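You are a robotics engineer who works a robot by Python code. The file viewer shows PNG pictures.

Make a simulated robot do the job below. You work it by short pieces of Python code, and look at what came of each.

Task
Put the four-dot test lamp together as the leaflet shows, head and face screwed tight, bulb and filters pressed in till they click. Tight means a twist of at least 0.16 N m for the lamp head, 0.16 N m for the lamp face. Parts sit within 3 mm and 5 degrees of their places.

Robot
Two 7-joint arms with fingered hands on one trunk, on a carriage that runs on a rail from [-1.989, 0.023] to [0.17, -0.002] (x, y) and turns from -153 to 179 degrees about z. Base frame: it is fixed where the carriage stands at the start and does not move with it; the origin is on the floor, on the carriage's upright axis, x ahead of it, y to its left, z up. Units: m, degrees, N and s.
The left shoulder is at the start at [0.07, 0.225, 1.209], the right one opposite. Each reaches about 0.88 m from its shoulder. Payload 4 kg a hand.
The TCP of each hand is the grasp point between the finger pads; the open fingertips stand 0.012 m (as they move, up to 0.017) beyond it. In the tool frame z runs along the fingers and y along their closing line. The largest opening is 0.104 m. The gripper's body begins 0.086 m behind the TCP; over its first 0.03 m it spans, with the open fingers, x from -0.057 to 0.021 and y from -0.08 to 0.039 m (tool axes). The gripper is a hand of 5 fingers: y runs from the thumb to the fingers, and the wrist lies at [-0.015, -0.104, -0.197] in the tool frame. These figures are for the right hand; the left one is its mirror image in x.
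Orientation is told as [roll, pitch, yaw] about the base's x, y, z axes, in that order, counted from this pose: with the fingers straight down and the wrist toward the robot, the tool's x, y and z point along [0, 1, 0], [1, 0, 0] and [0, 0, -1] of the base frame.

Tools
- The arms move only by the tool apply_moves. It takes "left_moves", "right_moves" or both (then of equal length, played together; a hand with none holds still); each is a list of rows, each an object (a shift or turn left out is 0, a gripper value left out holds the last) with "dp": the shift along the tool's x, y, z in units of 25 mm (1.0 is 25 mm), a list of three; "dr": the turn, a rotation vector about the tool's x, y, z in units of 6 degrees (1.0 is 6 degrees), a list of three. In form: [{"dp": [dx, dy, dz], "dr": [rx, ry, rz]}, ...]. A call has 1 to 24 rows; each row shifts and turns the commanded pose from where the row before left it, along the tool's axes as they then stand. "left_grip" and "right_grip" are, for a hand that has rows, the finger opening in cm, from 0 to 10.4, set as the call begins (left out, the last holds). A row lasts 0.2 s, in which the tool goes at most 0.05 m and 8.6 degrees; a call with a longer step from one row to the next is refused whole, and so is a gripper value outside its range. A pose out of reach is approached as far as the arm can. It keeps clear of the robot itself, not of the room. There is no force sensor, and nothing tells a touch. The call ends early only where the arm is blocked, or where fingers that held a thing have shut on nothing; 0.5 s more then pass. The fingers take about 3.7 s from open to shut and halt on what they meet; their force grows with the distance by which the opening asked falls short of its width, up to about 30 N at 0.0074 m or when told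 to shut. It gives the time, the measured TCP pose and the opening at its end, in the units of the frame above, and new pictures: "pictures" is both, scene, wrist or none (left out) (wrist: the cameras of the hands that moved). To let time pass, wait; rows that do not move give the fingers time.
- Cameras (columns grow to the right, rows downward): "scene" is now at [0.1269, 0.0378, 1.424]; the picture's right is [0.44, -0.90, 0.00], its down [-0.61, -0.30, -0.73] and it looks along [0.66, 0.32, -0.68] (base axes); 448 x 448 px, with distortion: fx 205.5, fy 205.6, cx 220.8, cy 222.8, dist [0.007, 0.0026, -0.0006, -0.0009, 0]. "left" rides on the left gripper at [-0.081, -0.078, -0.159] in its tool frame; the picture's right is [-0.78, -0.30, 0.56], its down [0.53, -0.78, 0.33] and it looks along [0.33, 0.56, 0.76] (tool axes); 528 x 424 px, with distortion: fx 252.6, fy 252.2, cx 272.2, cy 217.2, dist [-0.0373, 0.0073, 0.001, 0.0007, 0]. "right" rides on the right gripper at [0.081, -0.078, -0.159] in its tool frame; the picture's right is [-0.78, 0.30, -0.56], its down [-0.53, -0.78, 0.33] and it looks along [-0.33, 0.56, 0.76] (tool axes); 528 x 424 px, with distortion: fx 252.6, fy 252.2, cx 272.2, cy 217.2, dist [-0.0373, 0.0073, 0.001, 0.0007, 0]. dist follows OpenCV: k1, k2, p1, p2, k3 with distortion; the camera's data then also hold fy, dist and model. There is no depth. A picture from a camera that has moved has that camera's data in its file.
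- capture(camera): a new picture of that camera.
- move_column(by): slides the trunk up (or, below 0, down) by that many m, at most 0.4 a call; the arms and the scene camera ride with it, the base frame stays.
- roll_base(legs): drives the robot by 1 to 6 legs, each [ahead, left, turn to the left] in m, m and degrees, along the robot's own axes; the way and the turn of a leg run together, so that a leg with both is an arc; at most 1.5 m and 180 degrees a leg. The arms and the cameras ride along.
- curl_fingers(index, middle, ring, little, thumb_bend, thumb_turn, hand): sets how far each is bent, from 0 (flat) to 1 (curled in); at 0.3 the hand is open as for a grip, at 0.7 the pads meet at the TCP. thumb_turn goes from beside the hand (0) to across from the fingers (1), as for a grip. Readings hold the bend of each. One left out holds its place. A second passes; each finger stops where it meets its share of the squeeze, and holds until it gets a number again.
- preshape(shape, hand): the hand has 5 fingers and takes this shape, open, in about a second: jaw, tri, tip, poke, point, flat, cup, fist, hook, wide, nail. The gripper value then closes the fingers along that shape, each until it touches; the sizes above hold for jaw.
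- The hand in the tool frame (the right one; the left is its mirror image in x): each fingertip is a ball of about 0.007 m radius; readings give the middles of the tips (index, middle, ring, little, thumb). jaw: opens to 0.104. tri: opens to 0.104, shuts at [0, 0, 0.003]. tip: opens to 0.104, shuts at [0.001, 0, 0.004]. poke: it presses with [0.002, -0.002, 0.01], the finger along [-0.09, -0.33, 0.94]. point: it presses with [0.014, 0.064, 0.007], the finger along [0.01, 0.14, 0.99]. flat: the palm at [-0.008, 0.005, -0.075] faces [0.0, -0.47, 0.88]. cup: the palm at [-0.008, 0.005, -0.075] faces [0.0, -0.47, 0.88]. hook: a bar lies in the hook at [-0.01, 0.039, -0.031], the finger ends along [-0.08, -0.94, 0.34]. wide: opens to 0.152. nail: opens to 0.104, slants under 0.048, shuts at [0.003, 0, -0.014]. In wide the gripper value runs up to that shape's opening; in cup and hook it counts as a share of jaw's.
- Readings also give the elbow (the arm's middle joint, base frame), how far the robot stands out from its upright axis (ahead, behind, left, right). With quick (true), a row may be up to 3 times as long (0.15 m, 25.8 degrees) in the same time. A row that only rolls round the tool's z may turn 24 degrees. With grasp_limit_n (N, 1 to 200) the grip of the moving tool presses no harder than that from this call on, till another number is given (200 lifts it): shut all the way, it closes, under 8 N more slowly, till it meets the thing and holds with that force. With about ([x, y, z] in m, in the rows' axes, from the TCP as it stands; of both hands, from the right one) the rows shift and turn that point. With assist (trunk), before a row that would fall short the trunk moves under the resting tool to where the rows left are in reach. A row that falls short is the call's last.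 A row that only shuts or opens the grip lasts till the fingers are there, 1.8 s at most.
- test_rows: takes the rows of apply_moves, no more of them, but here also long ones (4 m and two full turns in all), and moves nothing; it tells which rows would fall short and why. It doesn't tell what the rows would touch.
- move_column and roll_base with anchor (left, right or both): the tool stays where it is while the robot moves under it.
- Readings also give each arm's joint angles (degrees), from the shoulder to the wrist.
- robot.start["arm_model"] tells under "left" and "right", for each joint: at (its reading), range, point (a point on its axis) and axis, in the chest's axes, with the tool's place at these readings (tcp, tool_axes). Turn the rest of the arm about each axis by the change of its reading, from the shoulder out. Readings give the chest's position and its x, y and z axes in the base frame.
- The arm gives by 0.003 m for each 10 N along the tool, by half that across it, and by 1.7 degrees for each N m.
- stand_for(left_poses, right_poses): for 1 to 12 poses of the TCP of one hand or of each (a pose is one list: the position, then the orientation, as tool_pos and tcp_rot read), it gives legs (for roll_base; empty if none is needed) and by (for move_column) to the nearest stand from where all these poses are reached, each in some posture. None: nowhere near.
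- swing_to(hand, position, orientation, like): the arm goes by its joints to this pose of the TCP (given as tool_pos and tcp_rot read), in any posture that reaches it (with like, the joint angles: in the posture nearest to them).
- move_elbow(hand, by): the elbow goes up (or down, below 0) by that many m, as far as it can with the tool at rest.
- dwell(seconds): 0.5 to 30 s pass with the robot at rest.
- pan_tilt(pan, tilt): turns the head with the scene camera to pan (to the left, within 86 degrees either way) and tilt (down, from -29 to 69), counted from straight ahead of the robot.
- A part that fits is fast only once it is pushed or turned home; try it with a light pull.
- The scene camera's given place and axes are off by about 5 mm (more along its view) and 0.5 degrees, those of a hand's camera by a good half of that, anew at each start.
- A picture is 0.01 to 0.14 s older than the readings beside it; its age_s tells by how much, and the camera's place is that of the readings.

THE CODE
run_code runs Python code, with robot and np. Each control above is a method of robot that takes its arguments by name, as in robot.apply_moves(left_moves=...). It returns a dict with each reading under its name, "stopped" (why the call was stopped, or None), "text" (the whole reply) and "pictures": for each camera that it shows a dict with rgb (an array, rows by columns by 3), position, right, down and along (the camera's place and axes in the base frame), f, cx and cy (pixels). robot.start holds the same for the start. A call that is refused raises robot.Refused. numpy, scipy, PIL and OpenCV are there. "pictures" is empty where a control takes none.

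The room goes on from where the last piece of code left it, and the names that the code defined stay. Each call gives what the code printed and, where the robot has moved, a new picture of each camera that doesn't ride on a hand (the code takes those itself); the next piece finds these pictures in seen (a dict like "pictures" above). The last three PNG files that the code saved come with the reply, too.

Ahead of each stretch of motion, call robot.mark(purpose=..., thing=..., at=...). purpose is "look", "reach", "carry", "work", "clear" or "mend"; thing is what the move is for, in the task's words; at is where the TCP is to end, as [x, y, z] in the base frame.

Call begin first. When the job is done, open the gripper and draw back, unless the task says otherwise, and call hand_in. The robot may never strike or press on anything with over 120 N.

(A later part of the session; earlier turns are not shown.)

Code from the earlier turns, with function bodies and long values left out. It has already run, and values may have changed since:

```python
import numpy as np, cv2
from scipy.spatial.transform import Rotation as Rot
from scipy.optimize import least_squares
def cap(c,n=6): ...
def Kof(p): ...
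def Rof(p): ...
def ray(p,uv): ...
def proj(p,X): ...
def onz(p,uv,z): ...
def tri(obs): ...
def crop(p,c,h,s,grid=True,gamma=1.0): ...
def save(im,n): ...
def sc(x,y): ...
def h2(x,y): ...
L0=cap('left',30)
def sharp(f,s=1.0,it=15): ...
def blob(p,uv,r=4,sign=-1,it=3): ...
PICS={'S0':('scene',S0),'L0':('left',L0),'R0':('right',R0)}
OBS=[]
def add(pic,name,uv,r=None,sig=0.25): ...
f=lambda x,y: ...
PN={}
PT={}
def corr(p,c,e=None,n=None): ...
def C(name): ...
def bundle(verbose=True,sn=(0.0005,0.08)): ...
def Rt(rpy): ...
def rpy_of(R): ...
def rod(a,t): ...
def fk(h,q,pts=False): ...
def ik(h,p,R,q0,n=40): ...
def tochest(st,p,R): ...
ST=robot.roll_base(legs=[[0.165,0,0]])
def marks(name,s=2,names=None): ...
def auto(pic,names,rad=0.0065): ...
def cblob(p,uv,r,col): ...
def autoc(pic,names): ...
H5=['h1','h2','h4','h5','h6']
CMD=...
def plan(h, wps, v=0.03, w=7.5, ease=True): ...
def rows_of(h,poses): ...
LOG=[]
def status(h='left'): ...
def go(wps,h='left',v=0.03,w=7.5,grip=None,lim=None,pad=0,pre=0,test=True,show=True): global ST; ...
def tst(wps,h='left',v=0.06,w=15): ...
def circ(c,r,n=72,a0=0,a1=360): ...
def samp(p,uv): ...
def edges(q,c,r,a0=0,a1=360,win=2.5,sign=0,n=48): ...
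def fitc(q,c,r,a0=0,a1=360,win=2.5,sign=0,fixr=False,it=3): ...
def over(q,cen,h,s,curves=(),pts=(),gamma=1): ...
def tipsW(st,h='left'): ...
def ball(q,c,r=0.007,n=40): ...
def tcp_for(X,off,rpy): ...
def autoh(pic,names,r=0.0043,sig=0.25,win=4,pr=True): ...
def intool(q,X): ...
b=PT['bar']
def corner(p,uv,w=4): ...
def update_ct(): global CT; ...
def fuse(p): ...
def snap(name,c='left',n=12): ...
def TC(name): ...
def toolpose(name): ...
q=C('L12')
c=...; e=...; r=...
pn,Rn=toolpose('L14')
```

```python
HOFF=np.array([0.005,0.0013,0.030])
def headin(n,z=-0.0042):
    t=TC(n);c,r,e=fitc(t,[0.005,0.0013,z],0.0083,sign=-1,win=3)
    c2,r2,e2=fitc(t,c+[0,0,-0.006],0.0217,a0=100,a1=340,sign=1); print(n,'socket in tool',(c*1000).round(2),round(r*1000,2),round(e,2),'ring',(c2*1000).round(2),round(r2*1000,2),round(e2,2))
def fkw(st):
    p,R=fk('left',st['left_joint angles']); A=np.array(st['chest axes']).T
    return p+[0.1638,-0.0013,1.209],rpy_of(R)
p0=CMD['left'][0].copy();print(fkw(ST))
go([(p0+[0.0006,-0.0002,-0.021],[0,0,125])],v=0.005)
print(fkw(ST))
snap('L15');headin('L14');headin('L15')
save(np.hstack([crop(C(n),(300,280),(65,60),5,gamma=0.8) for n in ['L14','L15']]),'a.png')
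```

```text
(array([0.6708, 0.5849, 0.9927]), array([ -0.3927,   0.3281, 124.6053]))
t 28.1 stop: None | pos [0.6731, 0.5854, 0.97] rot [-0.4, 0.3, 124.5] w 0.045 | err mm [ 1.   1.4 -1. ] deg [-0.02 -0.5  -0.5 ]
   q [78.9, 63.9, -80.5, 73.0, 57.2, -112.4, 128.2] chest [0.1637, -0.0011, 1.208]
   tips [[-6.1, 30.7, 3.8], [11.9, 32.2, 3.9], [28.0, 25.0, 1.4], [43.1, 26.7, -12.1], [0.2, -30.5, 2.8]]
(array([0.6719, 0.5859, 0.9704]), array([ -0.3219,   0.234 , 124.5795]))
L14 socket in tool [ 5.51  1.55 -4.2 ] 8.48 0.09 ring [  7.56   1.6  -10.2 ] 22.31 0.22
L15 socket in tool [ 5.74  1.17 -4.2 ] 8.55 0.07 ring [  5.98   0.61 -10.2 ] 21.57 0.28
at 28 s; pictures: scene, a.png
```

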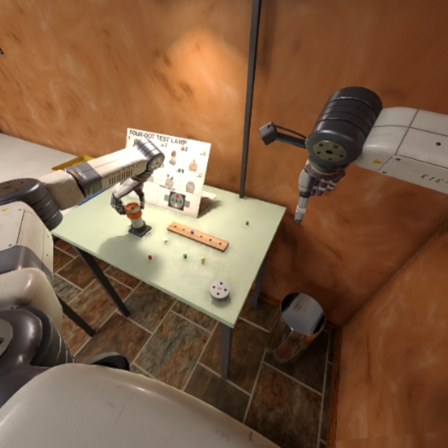

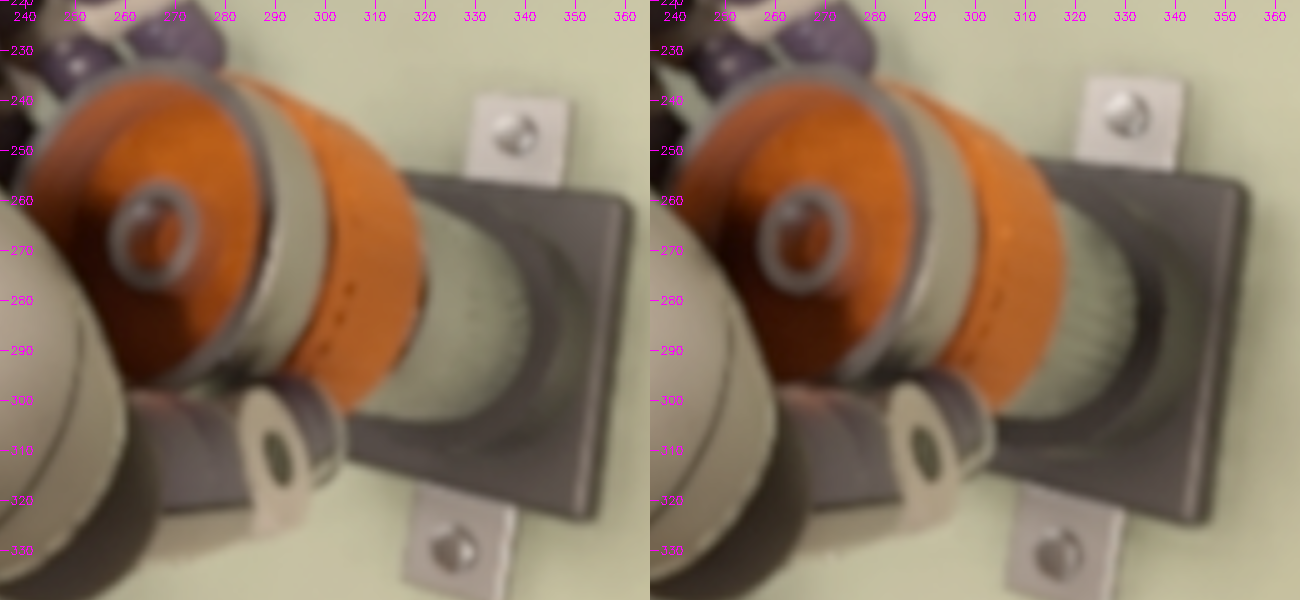

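```python
p0=CMD['left'][0].copy()
go([(p0+[-0.0003,-0.0007,-0.005],[0,0,125])],v=0.0025)
print(fkw(ST))
snap('L16');headin('L16')
save(np.hstack([crop(C(n),(300,280),(65,60),5,gamma=0.8) for n in ['L15','L16']]),'a.png')
```

```text
t 29.1 stop: None | pos [0.6725, 0.5856, 0.9686] rot [-0.5, 0.4, 124.5] w 0.0453 | err mm [0.7 2.3 2.6] deg [-0.04 -0.64 -0.5 ]
   q [78.6, 63.9, -80.3, 73.1, 57.1, -112.2, 128.4] chest [0.1645, -0.0016, 1.2077]
   tips [[-6.1, 30.7, 3.8], [11.5, 31.6, 4.4], [28.3, 23.3, 0.2], [43.5, 26.4, -12.5], [0.2, -30.5, 2.8]]
(array([0.6724, 0.5856, 0.969 ]), array([ -0.4913,   0.2964, 124.5584]))
L16 socket in tool [ 6.47  1.81 -4.2 ] 8.52 0.06 ring [  7.57   1.53 -10.2 ] 22.31 0.19
at 29 s; pictures: scene, a.png
```

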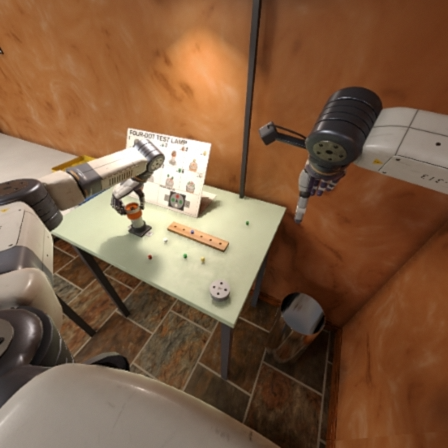

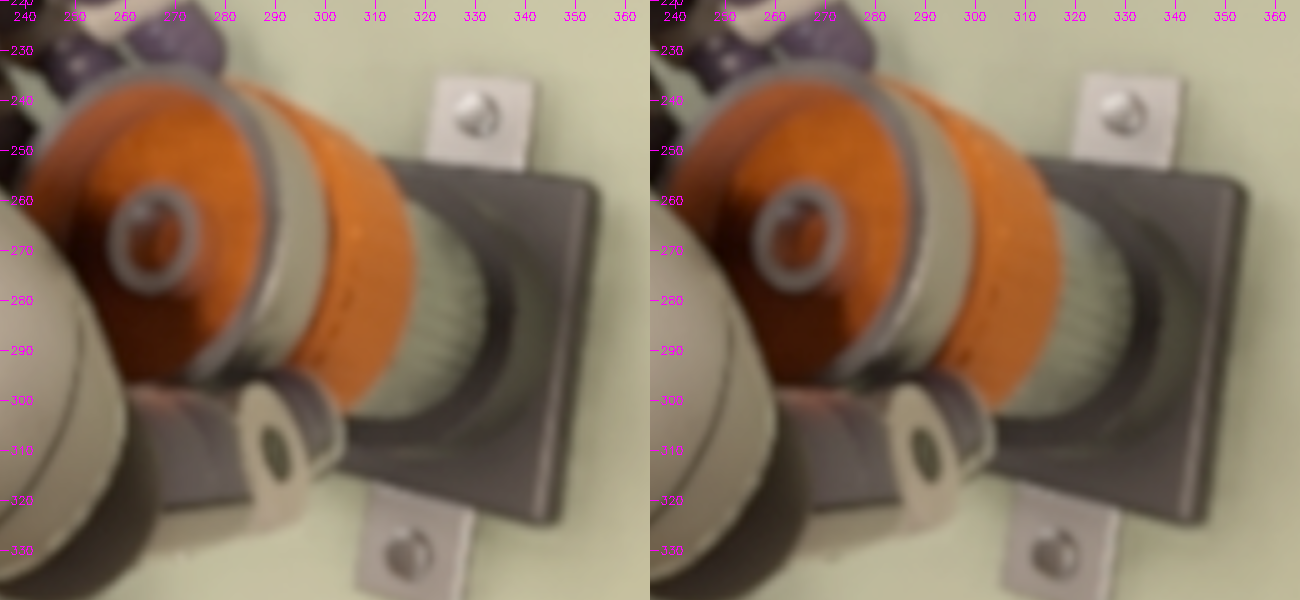

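```python
AX=np.array([0.6669,0.5823]);BIAS=np.array([0.0003,0.0011,0])
def onaxis(yaw,z,off): 
    p=tcp_for([AX[0],AX[1],z],[off[0],off[1],0],[0,0,yaw])-BIAS; return (p,[0,0,yaw])
def arc(y0,y1,z0,z1,off,step=8.3):
    n=int(np.ceil(abs(y1-y0)/step)); return [onaxis(y0+(y1-y0)*k/n,z0+(z1-z0)*k/n,off) for k in range(1,n+1)]
robot.mark(purpose='work',thing='lamp head',at=onaxis(-55,0.965,[0.0055,0.001])[0].tolist())
go(arc(125,35,0.9668,0.9662,[0.0055,0.001]),w=8.5)
print(fkw(ST))
snap('L17');headin('L17');snap('S17','scene',6)
save(np.hstack([crop(C(n),(310,280),(65,60),5,gamma=0.8) for n in ['L16','L17']]),'a.png')
```

```text
t 31.7 stop: None | pos [0.6708, 0.578, 0.9678] rot [-0.2, -0.3, 34.9] w 0.0452 | err mm [1.9 1.9 1.6] deg [ 0.01 -0.36 -0.1 ]
   q [72.4, 89.1, -79.5, 98.7, 58.7, -58.2, 55.0] chest [0.1647, -0.0018, 1.2077]
   tips [[-5.7, 28.9, 4.2], [11.5, 31.6, 4.4], [27.3, 24.0, 0.0], [43.5, 26.4, -12.5], [1.0, -31.0, 3.1]]
(array([0.6707, 0.5776, 0.9691]), array([-0.1419, -0.3564, 34.9037]))
L17 socket in tool [ 7.25  1.31 -4.2 ] 8.4 0.06 ring [  7.     1.39 -10.2 ] 21.9 0.04
at 32 s; pictures: scene, a.png
```

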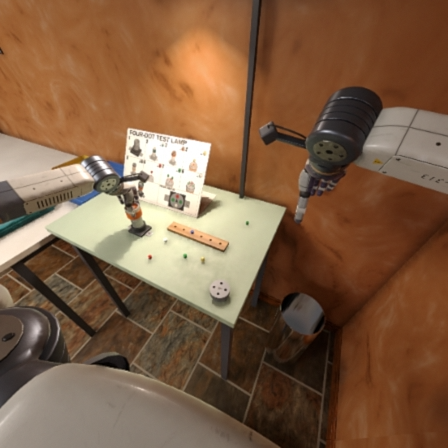

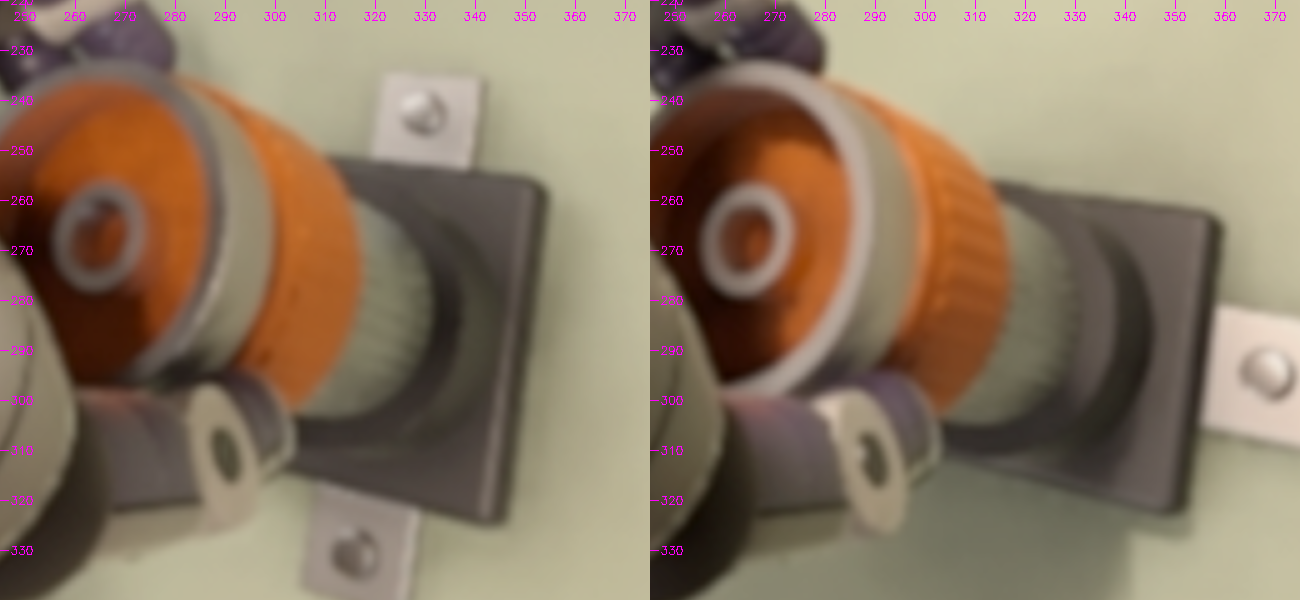

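```python
def vis(q,X,m=8):
    if (X-q['position'])@q['along']<0.05: return False
    u=proj(q,X); 
    if not(m<u[0]<528-m and m<u[1]<424-m): return False
    return not(u[0]<318 and 160<u[1]<355)
def localize(n,pr=False,sn=(0.0004,0.06),skip=()):
    PN.pop(n,None);q=C(n)
    for t in ['tA','tB']:
        if vis(q,PT[t]) and t not in skip: add(n,t,corner(q,proj(q,PT[t])),None,0.7)
    if vis(q,PT['screwR']) and 'screwR' not in skip:
        c,r,e=fitc(q,PT['screwR'],0.0053,win=2.5)
        if abs(r-0.0053)<0.0005 and e<0.15: add(n,'screwR',proj(q,c),None,0.35)
    autoh(n,[h for h in H5 if vis(q,PT[h],10) and h not in skip],pr=False)
    ob=[o for o in OBS if o[0]==n and o[1] in PT]
    if not ob: print('no landmarks');return
    def res(x):
        qq=corr(PICS[n][1],PICS[n][0],None,x)
        return np.r_[((proj(qq,[PT[o[1]] for o in ob])-[o[2] for o in ob])/np.array([o[3] for o in ob])[:,None]).ravel(),x/np.array([sn[0]]*3+[np.radians(sn[1])]*3)]
    s=least_squares(res,np.zeros(6),x_scale=1e-3,loss='soft_l1',f_scale=2);PN[n]=s.x
    print(n,'loc',[o[1] for o in ob],(s.x[:3]*1000).round(1),'cost',round(s.cost,1))
def axz(q,u):
    o,d=ray(q,u); t=((AX-o[:2])@d[:2])/(d[:2]@d[:2]); X=o+t*d; return X[2],float(np.cross(d[:2]/np.linalg.norm(d[:2]),X[:2]-AX))*1000
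def headz(n,z=0.974):
    q=C(n);c,r,e=fitc(q,[AX[0],AX[1],z],0.0083,sign=-1,win=3);zz,lat=axz(q,proj(q,c));print(n,'socket z %.4f side %.1f mm r %.2f e %.2f'%(zz,lat,r*1000,e));return zz
import warnings;warnings.filterwarnings('ignore')
for n in ['L15','L16','L17']: localize(n);headz(n)
go(arc(35,-55,0.9662,0.9652,[0.0055,0.001]),w=8.5)
print(fkw(ST))
snap('L18');headin('L18');localize('L18');headz('L18')
save(np.hstack([crop(C(n),(310,280),(65,60),5,gamma=0.8) for n in ['L17','L18']]),'a.png');save(marks('L18'),'b.png')
```

```text
L15 loc ['tB'] [-0.2  0.3  0. ] cost 2.5
L15 socket z 0.9741 side -0.8 mm r 8.56 e 0.07
L16 loc ['tB'] [-0.3  0.4  0.1] cost 3.5
L16 socket z 0.9748 side -1.0 mm r 8.43 e 0.06
L17 loc ['tA', 'tB', 'screwR', 'h1'] [-0.4 -0.1  0.1] cost 2.0
L17 socket z 0.9744 side -0.1 mm r 8.29 e 0.05
t 34.5 stop: None | pos [0.6623, 0.5782, 0.9685] rot [0.6, -0.3, -55.1] w 0.0449 | err mm [ 0.8 -0.7  3.3] deg [ 0.1  -0.66 -0.1 ]
   q [72.0, 78.6, -75.6, 60.4, 125.2, -76.2, -79.9] chest [0.164, -0.0026, 1.2117]
   tips [[-5.7, 28.9, 4.2], [11.0, 30.8, 4.8], [27.3, 24.0, 0.0], [43.5, 26.4, -12.5], [-1.0, -30.8, 3.3]]
(array([0.6623, 0.5796, 0.9643]), array([  0.428 ,  -0.2653, -55.1038]))
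L18 socket in tool [ 6.89  0.73 -4.2 ] 8.23 0.08 ring [  7.02   0.78 -10.2 ] 22.02 0.12
L18 loc ['tA', 'tB', 'screwR', 'h2', 'h4', 'h5', 'h6'] [-0.2  0.7 -0.3] cost 4.8
L18 socket z 0.9743 side 0.4 mm r 8.16 e 0.08
at 35 s; pictures: scene, a.png, b.png
```

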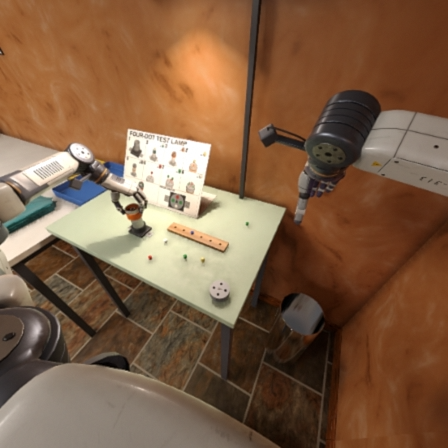

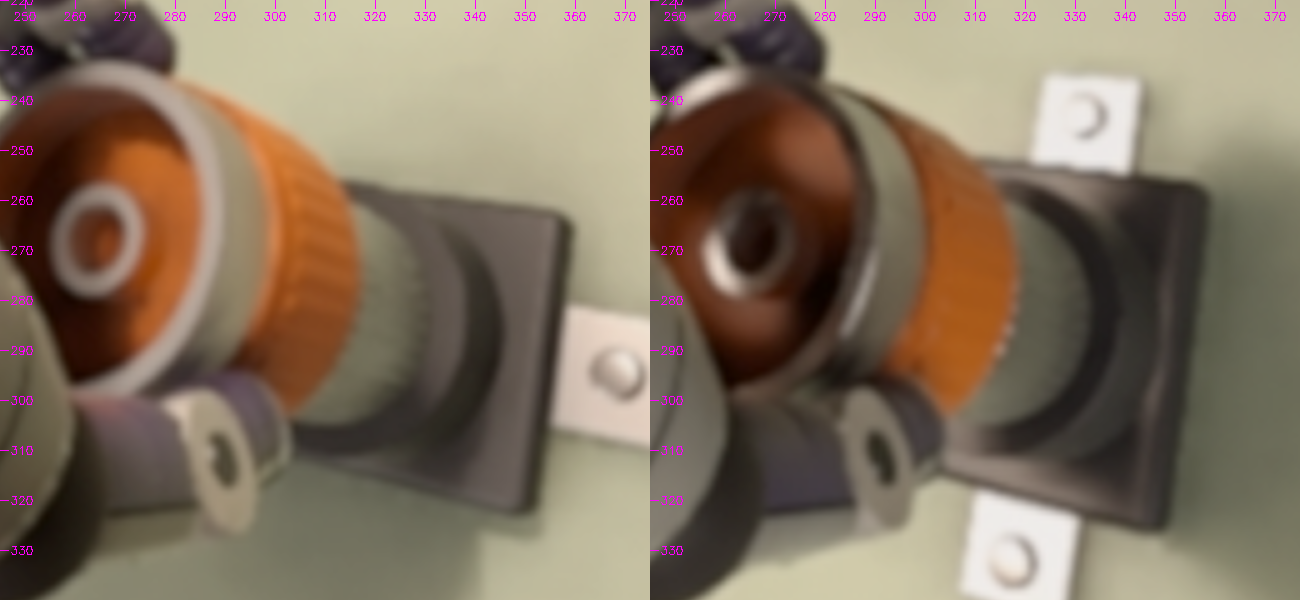

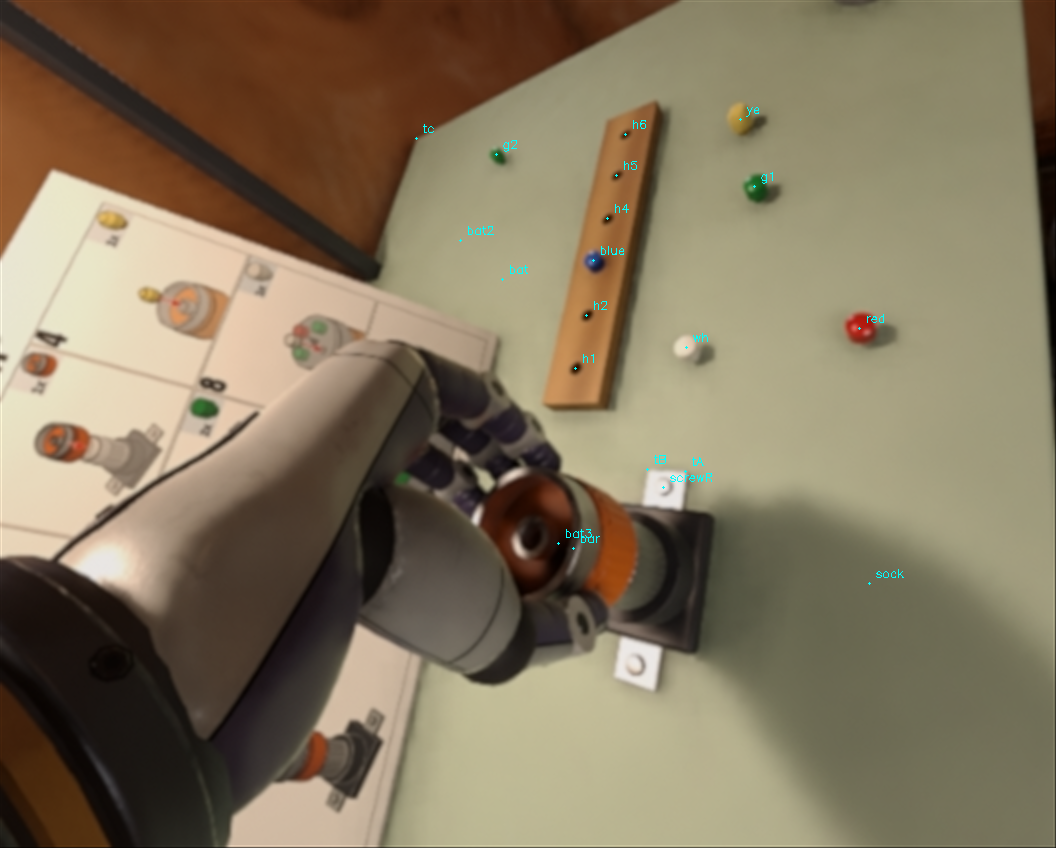

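```python
def fkw(st):
    p,R=fk('left',st['left_joint angles'])
    return p+[0.1638,-0.0013,st['chest position'][2]],rpy_of(R)
def spin(dyaw,off,grip=None,lim=None,step=15,pre=0,h='left'):
    global ST
    n=int(np.ceil(abs(dyaw)/step)); rows=[{'dr':[0,0,0]}]*pre+[{'dr':[0,0,-dyaw/n/6]}]*n
    kw={h+'_moves':rows,'about':[off[0],off[1],0]}
    if grip is not None: kw[h+'_grip']=grip
    if lim is not None: kw['grasp_limit_n']=lim
    ST=robot.apply_moves(**kw)
    p,R=CMD[h];o=np.array([off[0],off[1],0]);R2=R@Rot.from_euler('z',-dyaw,degrees=True).as_matrix();CMD[h]=[p+R@o-R2@o,R2]
    LOG.append((h,CMD[h][0].copy(),CMD[h][1].copy(),ST))
    if ST['stopped']: print('STOPPED',ST['text'])
    status(h)
autoc('L18',['g1','g2','ye','red','blue']);add('L18','wh',(343.3,174),None,0.6)
go([onaxis(-55,0.968,[0.0055,0.001])],pad=2,grip=6.8)
snap('L19');localize('L19');headz('L19')
spin(180,[0.0055,0.001])
snap('L20');localize('L20');headz('L20');headin('L20');snap('S20','scene',6)
save(np.hstack([crop(C(n),(300,280),(65,60),5,gamma=0.8) for n in ['L19','L20']]),'a.png')
```

```text
t 35.6 stop: None | pos [0.6623, 0.5787, 0.9681] rot [0.1, -0.3, -55.1] w 0.0677 | err mm [ 0.8 -0.2  0.1] deg [-0.19 -0.25 -0.1 ]
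   q [72.0, 78.5, -75.5, 60.1, 125.1, -76.6, -79.8] chest [0.1639, -0.0028, 1.2114]
   tips [[-6.1, 40.9, 4.8], [10.1, 42.3, 4.1], [26.9, 41.0, -0.1], [43.3, 43.8, -13.4], [-0.1, -42.3, 3.2]]
L19 loc ['tA', 'tB', 'screwR', 'h2', 'h4', 'h5', 'h6'] [ 0.1  0.8 -0.2] cost 5.0
L19 socket z 0.9738 side 0.2 mm r 8.21 e 0.08
t 38.4 stop: None | pos [0.6723, 0.5849, 0.9679] rot [-0.3, 0.3, 125.1] w 0.0681 | err mm [ 0.6  1.4 -0.1] deg [-0.07 -0.42  0.1 ]
   q [73.3, 63.3, -72.9, 73.0, 53.8, -114.0, 127.6] chest [0.1639, -0.0023, 1.2131]
   tips [[-6.1, 40.9, 4.8], [10.1, 42.3, 4.1], [27.4, 41.9, 0.0], [43.3, 43.8, -13.4], [-0.1, -42.3, 3.2]]
L20 loc ['tB'] [-0.3  0.3  0.1] cost 2.8
L20 socket z 0.9735 side -0.7 mm r 8.39 e 0.07
L20 socket in tool [ 5.73  2.2  -4.2 ] 8.54 0.08 ring [  6.31   1.9  -10.2 ] 21.8 0.26
at 38 s; pictures: scene, a.png
```

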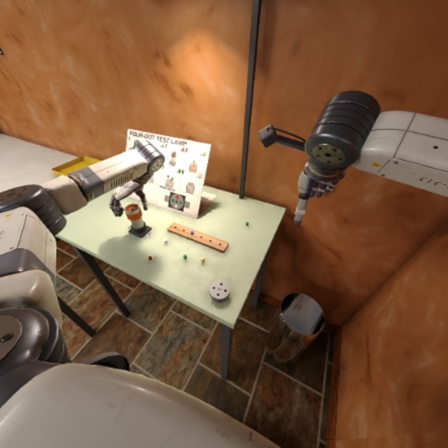

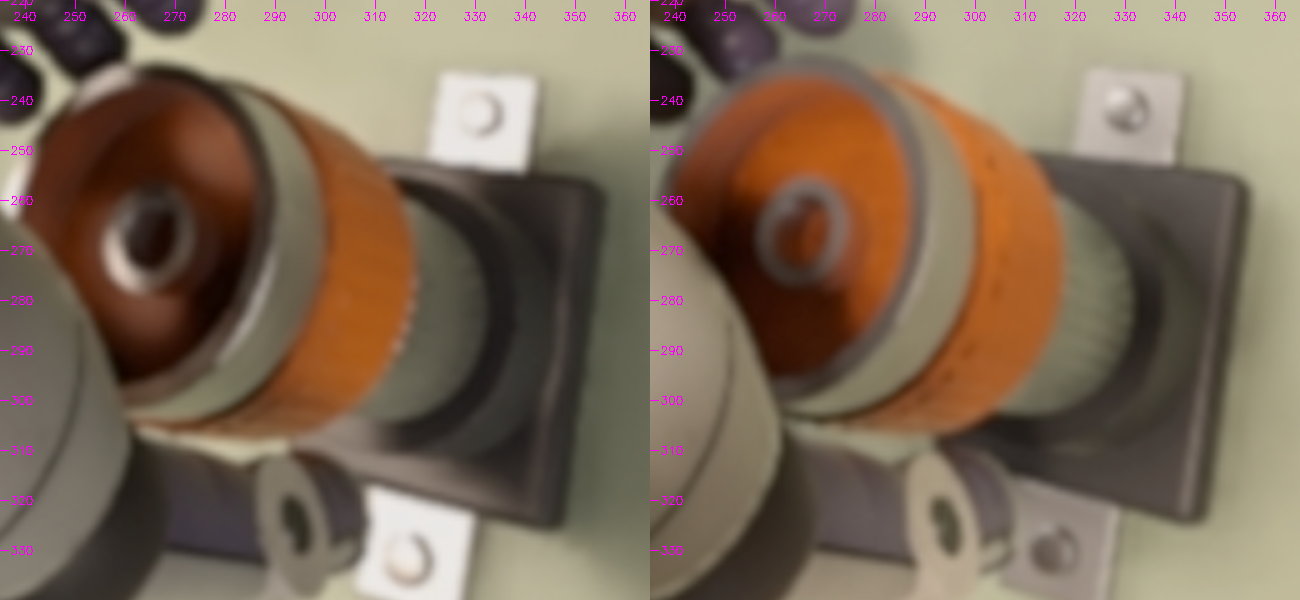

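```python
go([],pad=1,grip=4.3,lim=10)
snap('L21');headin('L21')
go(arc(125,35,0.9672,0.9662,[0.005,0.001]),w=8.5)
snap('L22');headin('L22');localize('L22');headz('L22')
def yawerr(): return np.degrees(Rot.from_matrix(Rt(ST['left_tcp_rot'])@CMD['left'][1].T).as_rotvec())[2]
print(fkw(ST))
last='L22'
if yawerr()<0.15:
    go(arc(35,-55,0.9662,0.9656,[0.005,0.001]),w=8.5);print(fkw(ST))
    snap('L23');headin('L23');localize('L23');headz('L23');last='L23'
save(np.hstack([crop(C(n),(310,280),(65,60),5,gamma=0.8) for n in ['L22',last]]),'a.png')
```

```text
t 39.7 stop: None | pos [0.672, 0.5839, 0.9668] rot [-0.2, 0.2, 125.0] w 0.0468 | err mm [ 0.3  0.4 -1.2] deg [-0.05 -0.28  0.  ]
   q [73.3, 63.2, -73.0, 73.0, 53.7, -114.1, 127.6] chest [0.1638, -0.0022, 1.2131]
   tips [[-5.3, 31.8, 3.7], [11.1, 32.8, 4.1], [26.5, 26.1, 1.1], [42.4, 27.9, -12.3], [0.0, -30.2, 3.2]]
L21 socket in tool [ 5.25  2.73 -4.2 ] 8.53 0.07 ring [  5.53   2.37 -10.2 ] 21.78 0.21
t 42.3 stop: None | pos [0.6697, 0.5782, 0.9672] rot [-0.3, -0.5, 34.9] w 0.0459 | err mm [1.1 1.7 1. ] deg [ 0.04 -0.58 -0.1 ]
   q [65.0, 89.4, -73.3, 99.0, 58.1, -57.1, 55.7] chest [0.1639, -0.0019, 1.2132]
   tips [[-5.3, 31.8, 3.7], [11.1, 32.8, 4.1], [26.6, 24.9, -0.2], [42.4, 27.9, -12.3], [1.1, -30.0, 2.6]]
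L22 socket in tool [ 6.65  3.19 -4.2 ] 8.46 0.06 ring [  6.34   3.17 -10.2 ] 22.01 0.07
L22 loc ['tA', 'tB', 'screwR', 'h1'] [-0.4 -0.1 -0.2] cost 1.5
L22 socket z 0.9747 side 0.2 mm r 8.33 e 0.07
(array([0.6681, 0.5777, 0.9665]), array([-0.1821, -0.4106, 34.845 ]))
t 44.9 stop: None | pos [0.6628, 0.5798, 0.966] rot [0.1, -0.3, -55.1] w 0.0457 | err mm [0.9 0.6 0.4] deg [-0.19 -0.25 -0.1 ]
   q [68.0, 78.1, -70.8, 59.8, 124.0, -76.9, -79.9] chest [0.1639, -0.0015, 1.2144]
   tips [[-5.3, 30.2, 3.8], [10.1, 32.3, 3.9], [28.1, 24.8, -0.5], [42.4, 27.9, -12.3], [-0.2, -31.5, 3.4]]
(array([0.6618, 0.5804, 0.9657]), array([  0.1604,  -0.229 , -55.1517]))
L23 socket in tool [ 6.65  1.84 -4.2 ] 8.29 0.07 ring [  6.82   1.93 -10.2 ] 22.18 0.17
L23 loc ['tA', 'tB', 'screwR', 'h2', 'h4', 'h5', 'h6'] [-0.1  0.1  0.1] cost 3.2
L23 socket z 0.9727 side 0.4 mm r 8.09 e 0.08
at 45 s; pictures: scene, a.png
```

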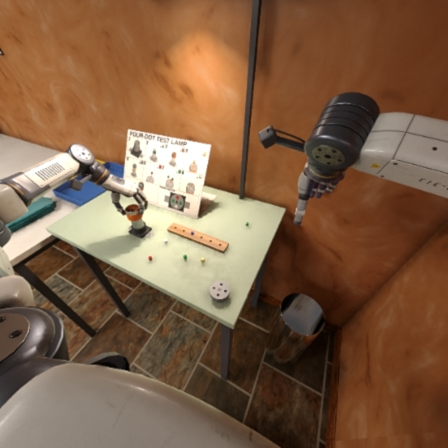

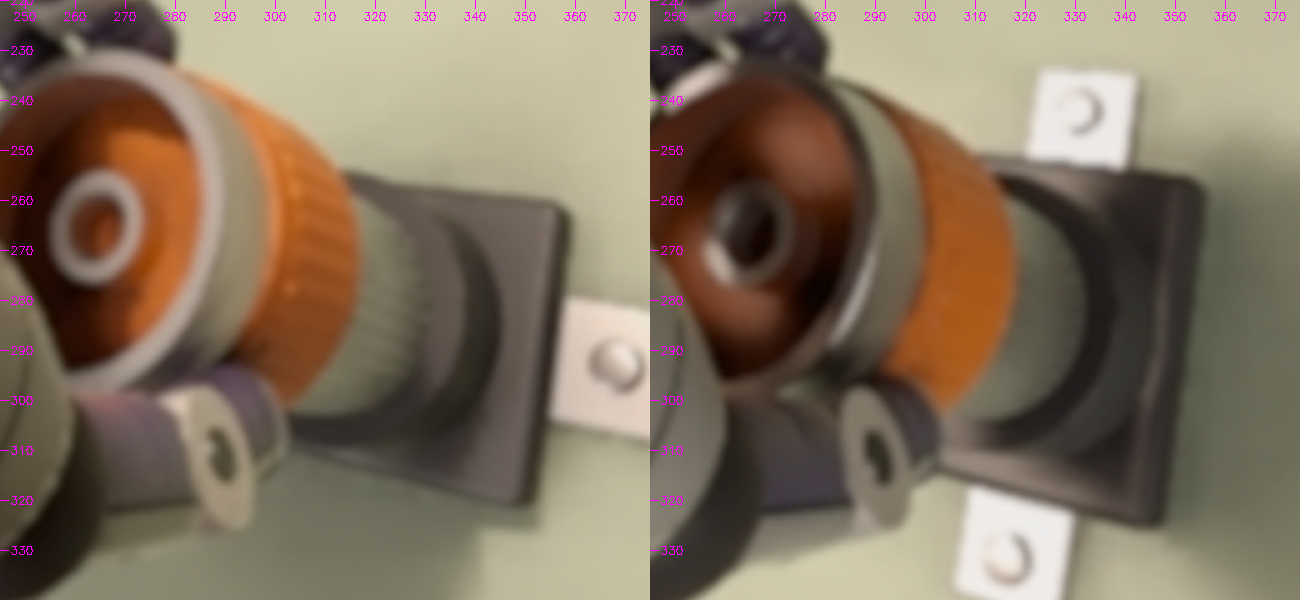

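```python
NP=[23]
def nsnap():
    NP[0]+=1;n='L%d'%NP[0];snap(n);return n
def hcheck():
    n=nsnap();localize(n);headz(n);print('   fk',*fkw(ST));return n
OFF=[0.005,0.001]
def back(opn=6.8,to=125):
    y=rpy_of(CMD['left'][1])[2]
    spin(to-y,OFF,grip=opn,pre=3)
def stroke(z0,z1,grip,lim,check,ys=(125,65,5,-55)):
    go([],pad=1,grip=grip,lim=lim);ns=[]
    for a,b_ in zip(ys[:-1],ys[1:]):
        f=lambda y:z0+(z1-z0)*(ys[0]-y)/(ys[0]-ys[-1])
        go(arc(a,b_,f(a),f(b_),OFF),w=8.5);ns.append(check())
        if yawerr()>0.15 or ST['stopped']: print('RESISTANCE');break
    save(np.hstack([crop(C(n),(305,280),(55,55),4,gamma=0.8) for n in ns]),'a.png')
back()
stroke(0.9654,0.9640,4.3,10,hcheck,ys=(125,35,-55))
```

```text
t 49.1 stop: None | pos [0.6731, 0.5835, 0.9638] rot [-0.2, 0.1, 125.1] w 0.0684 | err mm [ 1.8  0.3 -1.8] deg [ 0.03 -0.22  0.1 ]
   q [72.6, 62.9, -72.2, 72.6, 53.4, -114.1, 127.5] chest [0.1636, -0.0024, 1.2109]
   tips [[-6.3, 40.5, 4.2], [11.9, 41.4, 3.0], [26.9, 41.2, 0.1], [41.5, 41.2, -12.5], [-0.9, -41.4, 2.8]]
t 50.2 stop: None | pos [0.6729, 0.584, 0.9634] rot [-0.1, 0.1, 124.9] w 0.048 | err mm [ 1.6  0.8 -2.2] deg [-0.02 -0.14 -0.1 ]
   q [72.6, 63.0, -72.3, 72.7, 53.4, -114.0, 127.4] chest [0.1634, -0.0019, 1.2109]
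   tips [[-6.2, 31.1, 3.7], [11.1, 33.1, 4.3], [28.3, 26.2, -0.3], [41.7, 29.2, -11.0], [0.0, -29.9, 2.7]]
t 53.2 stop: None | pos [0.6687, 0.5778, 0.9631] rot [0.0, 0.0, 35.0] w 0.0466 | err mm [ 0.1  1.3 -1.6] deg [0. 0. 0.]
   q [65.9, 89.1, -74.5, 98.6, 58.2, -57.2, 55.7] chest [0.1642, -0.0012, 1.2125]
   tips [[-6.2, 31.1, 3.7], [11.1, 33.1, 4.3], [28.3, 26.2, -0.3], [42.9, 27.9, -12.1], [1.1, -29.9, 2.8]]
L24 loc ['tA', 'tB', 'screwR', 'h1'] [-0.3  0.5  0.1] cost 2.2
L24 socket z 0.9728 side -0.2 mm r 8.20 e 0.07
   fk [0.6681 0.578  0.9626] [-0.0565 -0.0082 35.025 ]
t 56.1 stop: None | pos [0.6612, 0.5803, 0.9636] rot [0.3, -0.2, -55.0] w 0.046 | err mm [-0.7  1.1 -0.4] deg [ 0.01 -0.36  0.  ]
   q [71.9, 78.6, -76.2, 60.2, 125.7, -75.8, -80.4] chest [0.1646, -0.0022, 1.2117]
   tips [[-5.1, 30.3, 4.1], [10.7, 31.0, 4.3], [27.6, 25.2, -0.1], [42.9, 27.9, -12.1], [-0.5, -31.8, 3.1]]
L25 loc ['tA', 'tB', 'screwR', 'h2', 'h4', 'h5', 'h6'] [0.1 0.2 0.2] cost 2.4
L25 socket z 0.9711 side 1.5 mm r 7.30 e 0.24
   fk [0.6617 0.5804 0.9634] [  0.4059  -0.307  -55.0583]
at 56 s; pictures: scene, a.png
```

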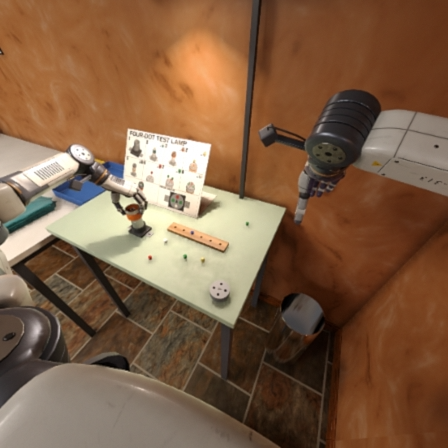

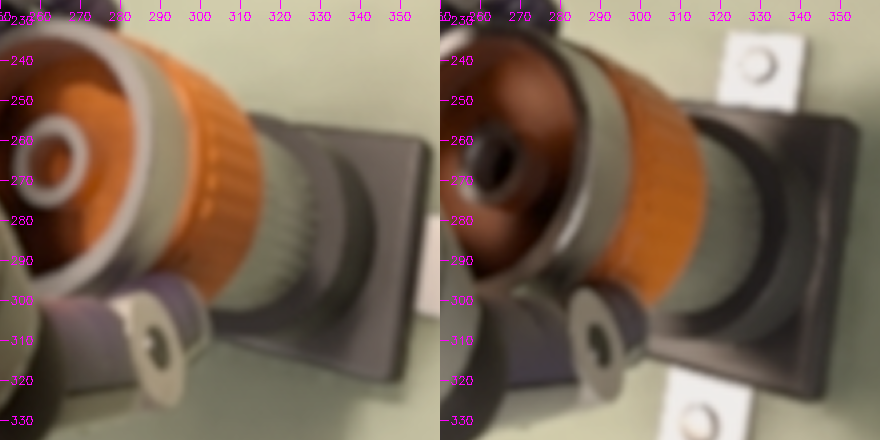

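```python
def fitz(q,z,r,half=60,chan=None,win=3):
    a=np.degrees(np.arctan2(*(q['position'][:2]-AX)[::-1])); qq=q
    if chan is not None:
        qq=dict(q);v=q['rgbf']@np.array(chan,np.float32);qq['rgbf']=np.dstack([v]*3)
    for i in range(3):
        e,g=edges(qq,[AX[0],AX[1],z],r,a-half,a+half,win if i==0 else 2)
        s=least_squares(lambda x:np.array([np.linalg.norm(onz(q,u,x[0])[:2]-AX)-r for u in e])*1000,[z],x_scale=1e-3,loss='cauchy',f_scale=0.4);z=s.x[0]
    return round(z,4),round(float(np.median(np.abs(s.fun))),2)
for n,t in [('L15',0),('L16',0),('L17',90),('L18',180),('L19',180),('L20',180),('L22',270),('L23',360),('L24',450),('L25',540)]:
    q=C(n);a=fitz(q,0.939,0.0263,chan=[1,0,-1]);b_=fitz(q,0.894,0.0205,half=80);print(n,t,a,b_,round((a[0]-b_[0])*1000,1))
```

```text
L15 0 (np.float64(0.9387), 0.24) (np.float64(0.8932), 0.37) 45.5
L16 0 (np.float64(0.9397), 0.31) (np.float64(0.8949), 0.61) 44.8
L17 90 (np.float64(0.9399), 0.17) (np.float64(0.8964), 0.48) 43.5
L18 180 (np.float64(0.9392), 0.09) (np.float64(0.8945), 0.14) 44.7
L19 180 (np.float64(0.9387), 0.16) (np.float64(0.8943), 0.1) 44.4
L20 180 (np.float64(0.9385), 0.2) (np.float64(0.8946), 0.29) 43.9
L22 270 (np.float64(0.9401), 0.08) (np.float64(0.8964), 0.18) 43.7
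L23 360 (np.float64(0.9375), 0.12) (np.float64(0.894), 0.14) 43.5
L24 450 (np.float64(0.9382), 0.16) (np.float64(0.8965), 0.29) 41.7
L25 540 (np.float64(0.9362), 0.17) (np.float64(0.8938), 0.18) 42.4
at 56 s; pictures: none, as the robot has not moved
```

```python
def hcheck():
    n=nsnap();localize(n);q=C(n);a=fitz(q,0.936,0.0263,chan=[1,0,-1]);b_=fitz(q,0.894,0.0205,half=80);print('   edge',a[0],b_[0],round((a[0]-b_[0])*1000,1),'fk',*fkw(ST));return n
back()
stroke(0.9640,0.9628,4.3,10,hcheck,ys=(125,35,-55))
```

```text
t 60.1 stop: None | pos [0.671, 0.585, 0.9615] rot [0.1, 0.3, 125.2] w 0.0699 | err mm [-0.3  1.8 -2.5] deg [-0.3  -0.09  0.2 ]
   q [72.1, 63.3, -72.0, 72.9, 53.5, -113.8, 127.6] chest [0.1652, -0.0026, 1.2117]
   tips [[-6.5, 40.1, 3.9], [11.3, 41.9, 3.7], [27.8, 41.6, 0.0], [41.7, 41.8, -11.7], [0.3, -42.1, 2.8]]
t 61.9 stop: None | pos [0.6706, 0.5854, 0.9614] rot [0.0, 0.2, 124.8] w 0.0456 | err mm [-0.7  2.2 -2.6] deg [-0.16 -0.11 -0.2 ]
   q [72.1, 63.2, -72.2, 72.9, 53.4, -113.7, 127.3] chest [0.164, -0.0016, 1.2115]
   tips [[-6.5, 28.8, 4.5], [11.2, 31.4, 3.9], [27.6, 23.5, 0.5], [41.2, 25.0, -12.4], [-0.3, -32.1, 2.8]]
t 64.6 stop: None | pos [0.6691, 0.5788, 0.9604] rot [0.0, -0.4, 35.0] w 0.0452 | err mm [ 0.5  2.3 -3. ] deg [ 0.23 -0.33  0.  ]
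   q [66.1, 89.2, -74.9, 98.9, 57.6, -56.9, 56.2] chest [0.1655, -0.0007, 1.2127]
   tips [[-6.0, 30.0, 3.6], [10.9, 30.8, 3.6], [27.6, 23.5, 0.5], [41.2, 25.0, -12.4], [1.2, -32.1, 2.6]]
L26 loc ['tA', 'tB', 'screwR', 'h1'] [0.3 0.2 0.2] cost 1.5
   edge 0.9372 0.8961 41.1 fk [0.6684 0.5778 0.9627] [-0.0203 -0.4308 34.9761]
t 67.3 stop: None | pos [0.6633, 0.5795, 0.96] rot [0.2, -0.6, -55.2] w 0.0447 | err mm [ 1.4  0.3 -2.8] deg [-0.38 -0.51 -0.2 ]
   q [71.7, 78.2, -76.5, 59.6, 126.2, -75.7, -81.0] chest [0.165, -0.0016, 1.2116]
   tips [[-5.8, 29.3, 4.3], [10.9, 32.0, 4.3], [27.6, 23.5, 0.5], [41.2, 25.0, -12.4], [-0.1, -32.4, 2.2]]
L27 loc ['tA', 'tB', 'h2', 'h4', 'h5', 'h6'] [ 0.1  0.5 -0.4] cost 3.9
   edge 0.9356 0.8942 41.4 fk [0.6628 0.5798 0.9598] [  0.2734  -0.5148 -55.2284]
at 67 s; pictures: scene, a.png
```

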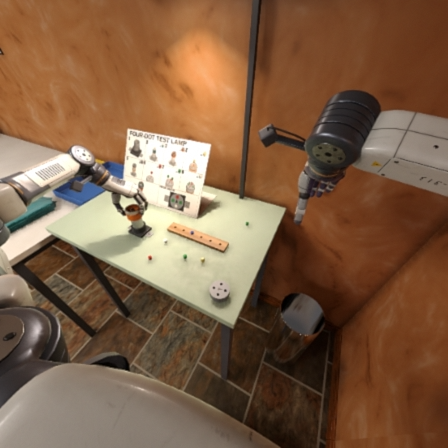

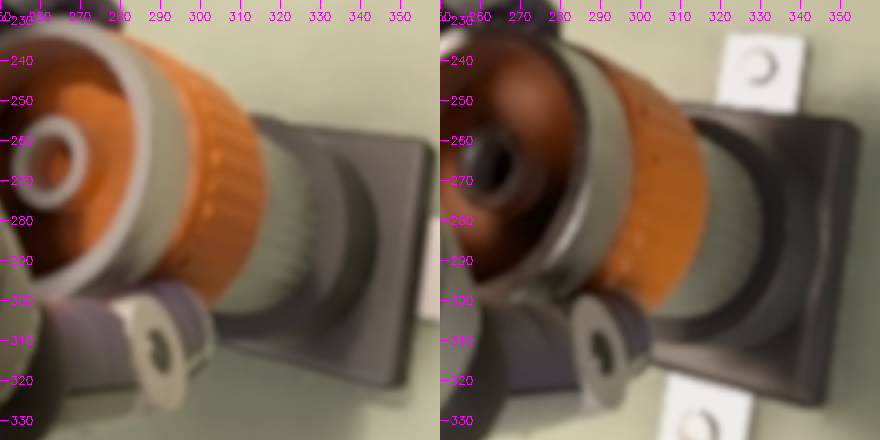

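```python
CMD['left'][0]=CMD['left'][0]+[0,0,-0.0022]
back()
stroke(0.9606,0.9596,4.3,10,hcheck,ys=(125,35,-55))
```

```text
t 71.4 stop: None | pos [0.6726, 0.584, 0.9605] rot [-0.1, -0.2, 125.3] w 0.0682 | err mm [ 1.3  0.8 -0.1] deg [0.22 0.03 0.3 ]
   q [72.9, 63.0, -73.7, 72.7, 54.0, -113.4, 128.4] chest [0.1655, -0.0016, 1.212]
   tips [[-5.4, 40.9, 3.8], [12.9, 41.0, 3.9], [27.8, 43.0, 0.3], [42.9, 43.4, -12.2], [0.9, -43.0, 2.6]]
t 72.5 stop: None | pos [0.6709, 0.5841, 0.9596] rot [0.0, -0.2, 124.9] w 0.0477 | err mm [-0.4  0.9 -1. ] deg [ 0.16  0.11 -0.1 ]
   q [72.9, 63.1, -73.8, 72.8, 53.9, -113.4, 128.1] chest [0.1646, -0.0013, 1.212]
   tips [[-5.8, 30.7, 4.1], [11.6, 33.4, 3.8], [28.7, 27.0, -0.1], [42.8, 29.1, -12.3], [0.1, -30.6, 3.1]]
t 75.2 stop: None | pos [0.6689, 0.5777, 0.959] rot [-0.3, -0.4, 34.8] w 0.0456 | err mm [ 0.3  1.2 -1.1] deg [-0.02 -0.5  -0.2 ]
   q [64.8, 89.2, -74.0, 98.6, 57.8, -56.3, 56.0] chest [0.1642, -0.0013, 1.2116]
   tips [[-5.9, 29.7, 4.2], [10.7, 31.1, 4.1], [28.6, 25.1, 0.0], [43.4, 26.6, -12.7], [0.1, -30.6, 3.1]]
L28 loc ['tA', 'tB', 'screwR', 'h1'] [-0.6  0.7 -0. ] cost 3.7
   edge 0.9362 0.8955 40.7 fk [0.6683 0.5786 0.959 ] [-0.1768 -0.3189 34.8487]
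t 77.8 stop: None | pos [0.6634, 0.5795, 0.9598] rot [0.3, -0.6, -55.1] w 0.0458 | err mm [1.5 0.3 0.2] deg [-0.32 -0.59 -0.1 ]
   q [67.8, 78.2, -71.9, 59.9, 125.1, -75.7, -80.7] chest [0.1645, -0.0015, 1.2156]
   tips [[-5.9, 29.7, 4.2], [11.0, 31.6, 3.3], [28.6, 25.1, 0.0], [43.4, 26.6, -12.7], [0.1, -30.6, 3.1]]
L29 loc ['tA', 'tB', 'screwR', 'h2', 'h4', 'h5', 'h6'] [ 0.2  0.6 -0.2] cost 4.0
   edge 0.9344 0.8939 40.5 fk [0.6622 0.5797 0.961 ] [  0.3804  -0.5619 -55.0706]
at 78 s; pictures: scene, a.png
```

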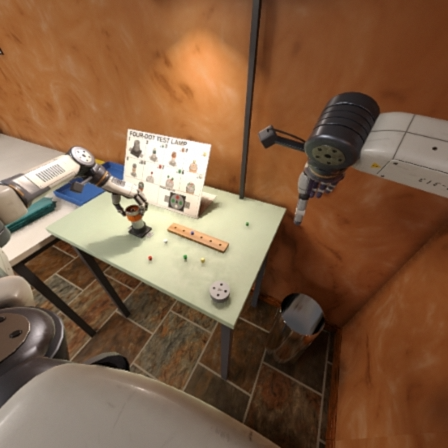

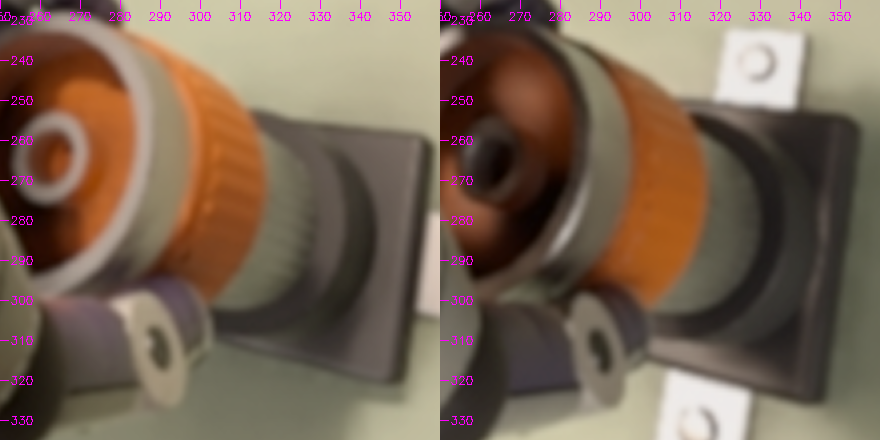

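```python
back()
stroke(0.9596,0.9586,4.3,10,hcheck,ys=(125,35,-55))
```

```text
t 82.0 stop: None | pos [0.6712, 0.5853, 0.961] rot [0.0, -0.1, 125.1] w 0.0677 | err mm [-0.1  2.1  1.4] deg [0.08 0.06 0.1 ]
   q [72.7, 63.0, -73.2, 72.4, 53.6, -113.6, 127.7] chest [0.1643, -0.0016, 1.2113]
   tips [[-5.8, 41.5, 3.8], [10.7, 41.5, 5.0], [27.0, 40.8, 1.0], [42.0, 40.1, -12.2], [0.8, -41.3, 2.9]]
t 83.1 stop: None | pos [0.6717, 0.5849, 0.9605] rot [-0.1, 0.0, 125.0] w 0.0469 | err mm [0.4 1.7 0.9] deg [ 0.06 -0.08  0.  ]
   q [72.7, 63.0, -73.2, 72.5, 53.7, -113.4, 127.6] chest [0.1642, -0.0015, 1.2113]
   tips [[-6.0, 30.1, 3.8], [11.2, 31.7, 4.0], [28.2, 25.9, 0.1], [43.5, 29.0, -11.8], [0.1, -31.4, 2.8]]
t 86.0 stop: None | pos [0.6698, 0.5784, 0.9594] rot [-0.3, -0.1, 34.9] w 0.0465 | err mm [1.2 1.9 0.3] deg [-0.19 -0.25 -0.1 ]
   q [66.9, 89.1, -75.8, 98.5, 58.2, -56.7, 55.9] chest [0.1644, -0.0013, 1.2113]
   tips [[-5.4, 31.0, 4.0], [11.4, 32.3, 3.4], [28.2, 25.9, 0.1], [43.1, 27.9, -12.5], [0.1, -31.4, 2.8]]
L30 loc ['tA', 'tB', 'screwR', 'h1'] [-0.3 -0.2  0.1] cost 1.5
   edge 0.9351 0.896 39.1 fk [0.6685 0.5779 0.9599] [-0.3069 -0.0632 35.0273]
t 88.6 stop: None | pos [0.6634, 0.5798, 0.9579] rot [0.1, -0.3, -54.5] w 0.0455 | err mm [ 1.5  0.6 -0.7] deg [-0.19 -0.25  0.5 ]
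   q [71.5, 78.5, -76.6, 60.1, 126.0, -75.1, -80.2] chest [0.165, -0.0019, 1.2121]
   tips [[-4.0, 30.6, 4.6], [11.4, 30.7, 3.4], [28.2, 25.9, 0.1], [43.1, 27.9, -12.5], [-4.1, -30.0, 3.2]]
L31 loc ['tA', 'tB', 'screwR', 'h2', 'h4', 'h5', 'h6'] [0.  0.2 0.2] cost 2.8
   edge 0.9336 0.8942 39.4 fk [0.6617 0.5803 0.9588] [  0.1291  -0.2113 -54.4721]
RESISTANCE
at 89 s; pictures: scene, a.png
```

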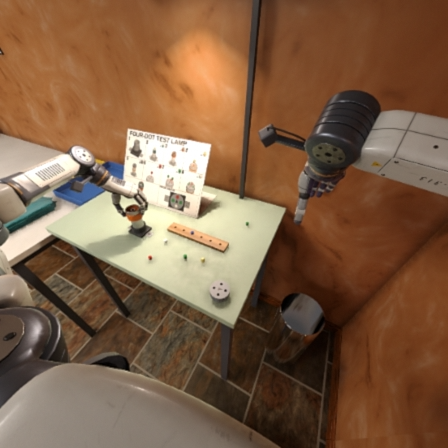

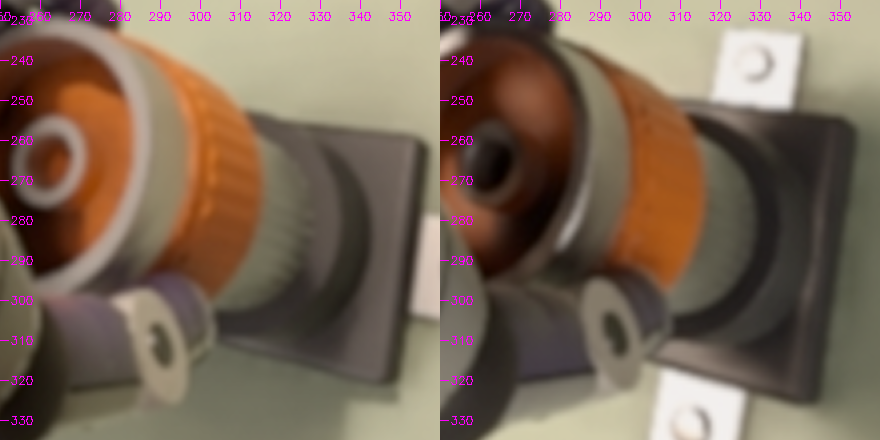

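```python
go(arc(-55,-63,0.9586,0.9586,OFF,step=4),w=8.5,lim=13)
n=hcheck()
save(np.hstack([crop(C(k),(305,280),(55,55),5,gamma=0.8) for k in ['L31',n]]),'a.png')
for k in ['L23','L25','L29']:
    autoc(k,['g1','ye','red'])
q=C(n)
save(np.hstack([crop(q,proj(q,PT[k]),16,10,gamma=0.8) for k in ['ye','g1','red','wh']]),'b.png')
```

```text
t 89.6 stop: None | pos [0.6626, 0.5805, 0.9592] rot [0.1, -0.4, -62.3] w 0.0444 | err mm [0.9 0.7 0.6] deg [-0.31 -0.27  0.7 ]
   q [72.1, 75.4, -75.7, 54.9, 125.6, -81.8, -87.7] chest [0.1649, -0.002, 1.2121]
   tips [[-6.3, 30.5, 4.3], [10.6, 32.4, 4.5], [28.2, 25.9, 0.1], [43.1, 27.9, -12.5], [-2.4, -30.8, 2.9]]
L32 loc ['tA', 'screwR', 'h4', 'h5', 'h6'] [-0.3  0.1 -0.1] cost 1.7
   edge 0.934 0.8944 39.6 fk [0.6612 0.5802 0.9593] [  0.0746  -0.3517 -62.2147]
at 90 s; pictures: scene, a.png, b.png
```

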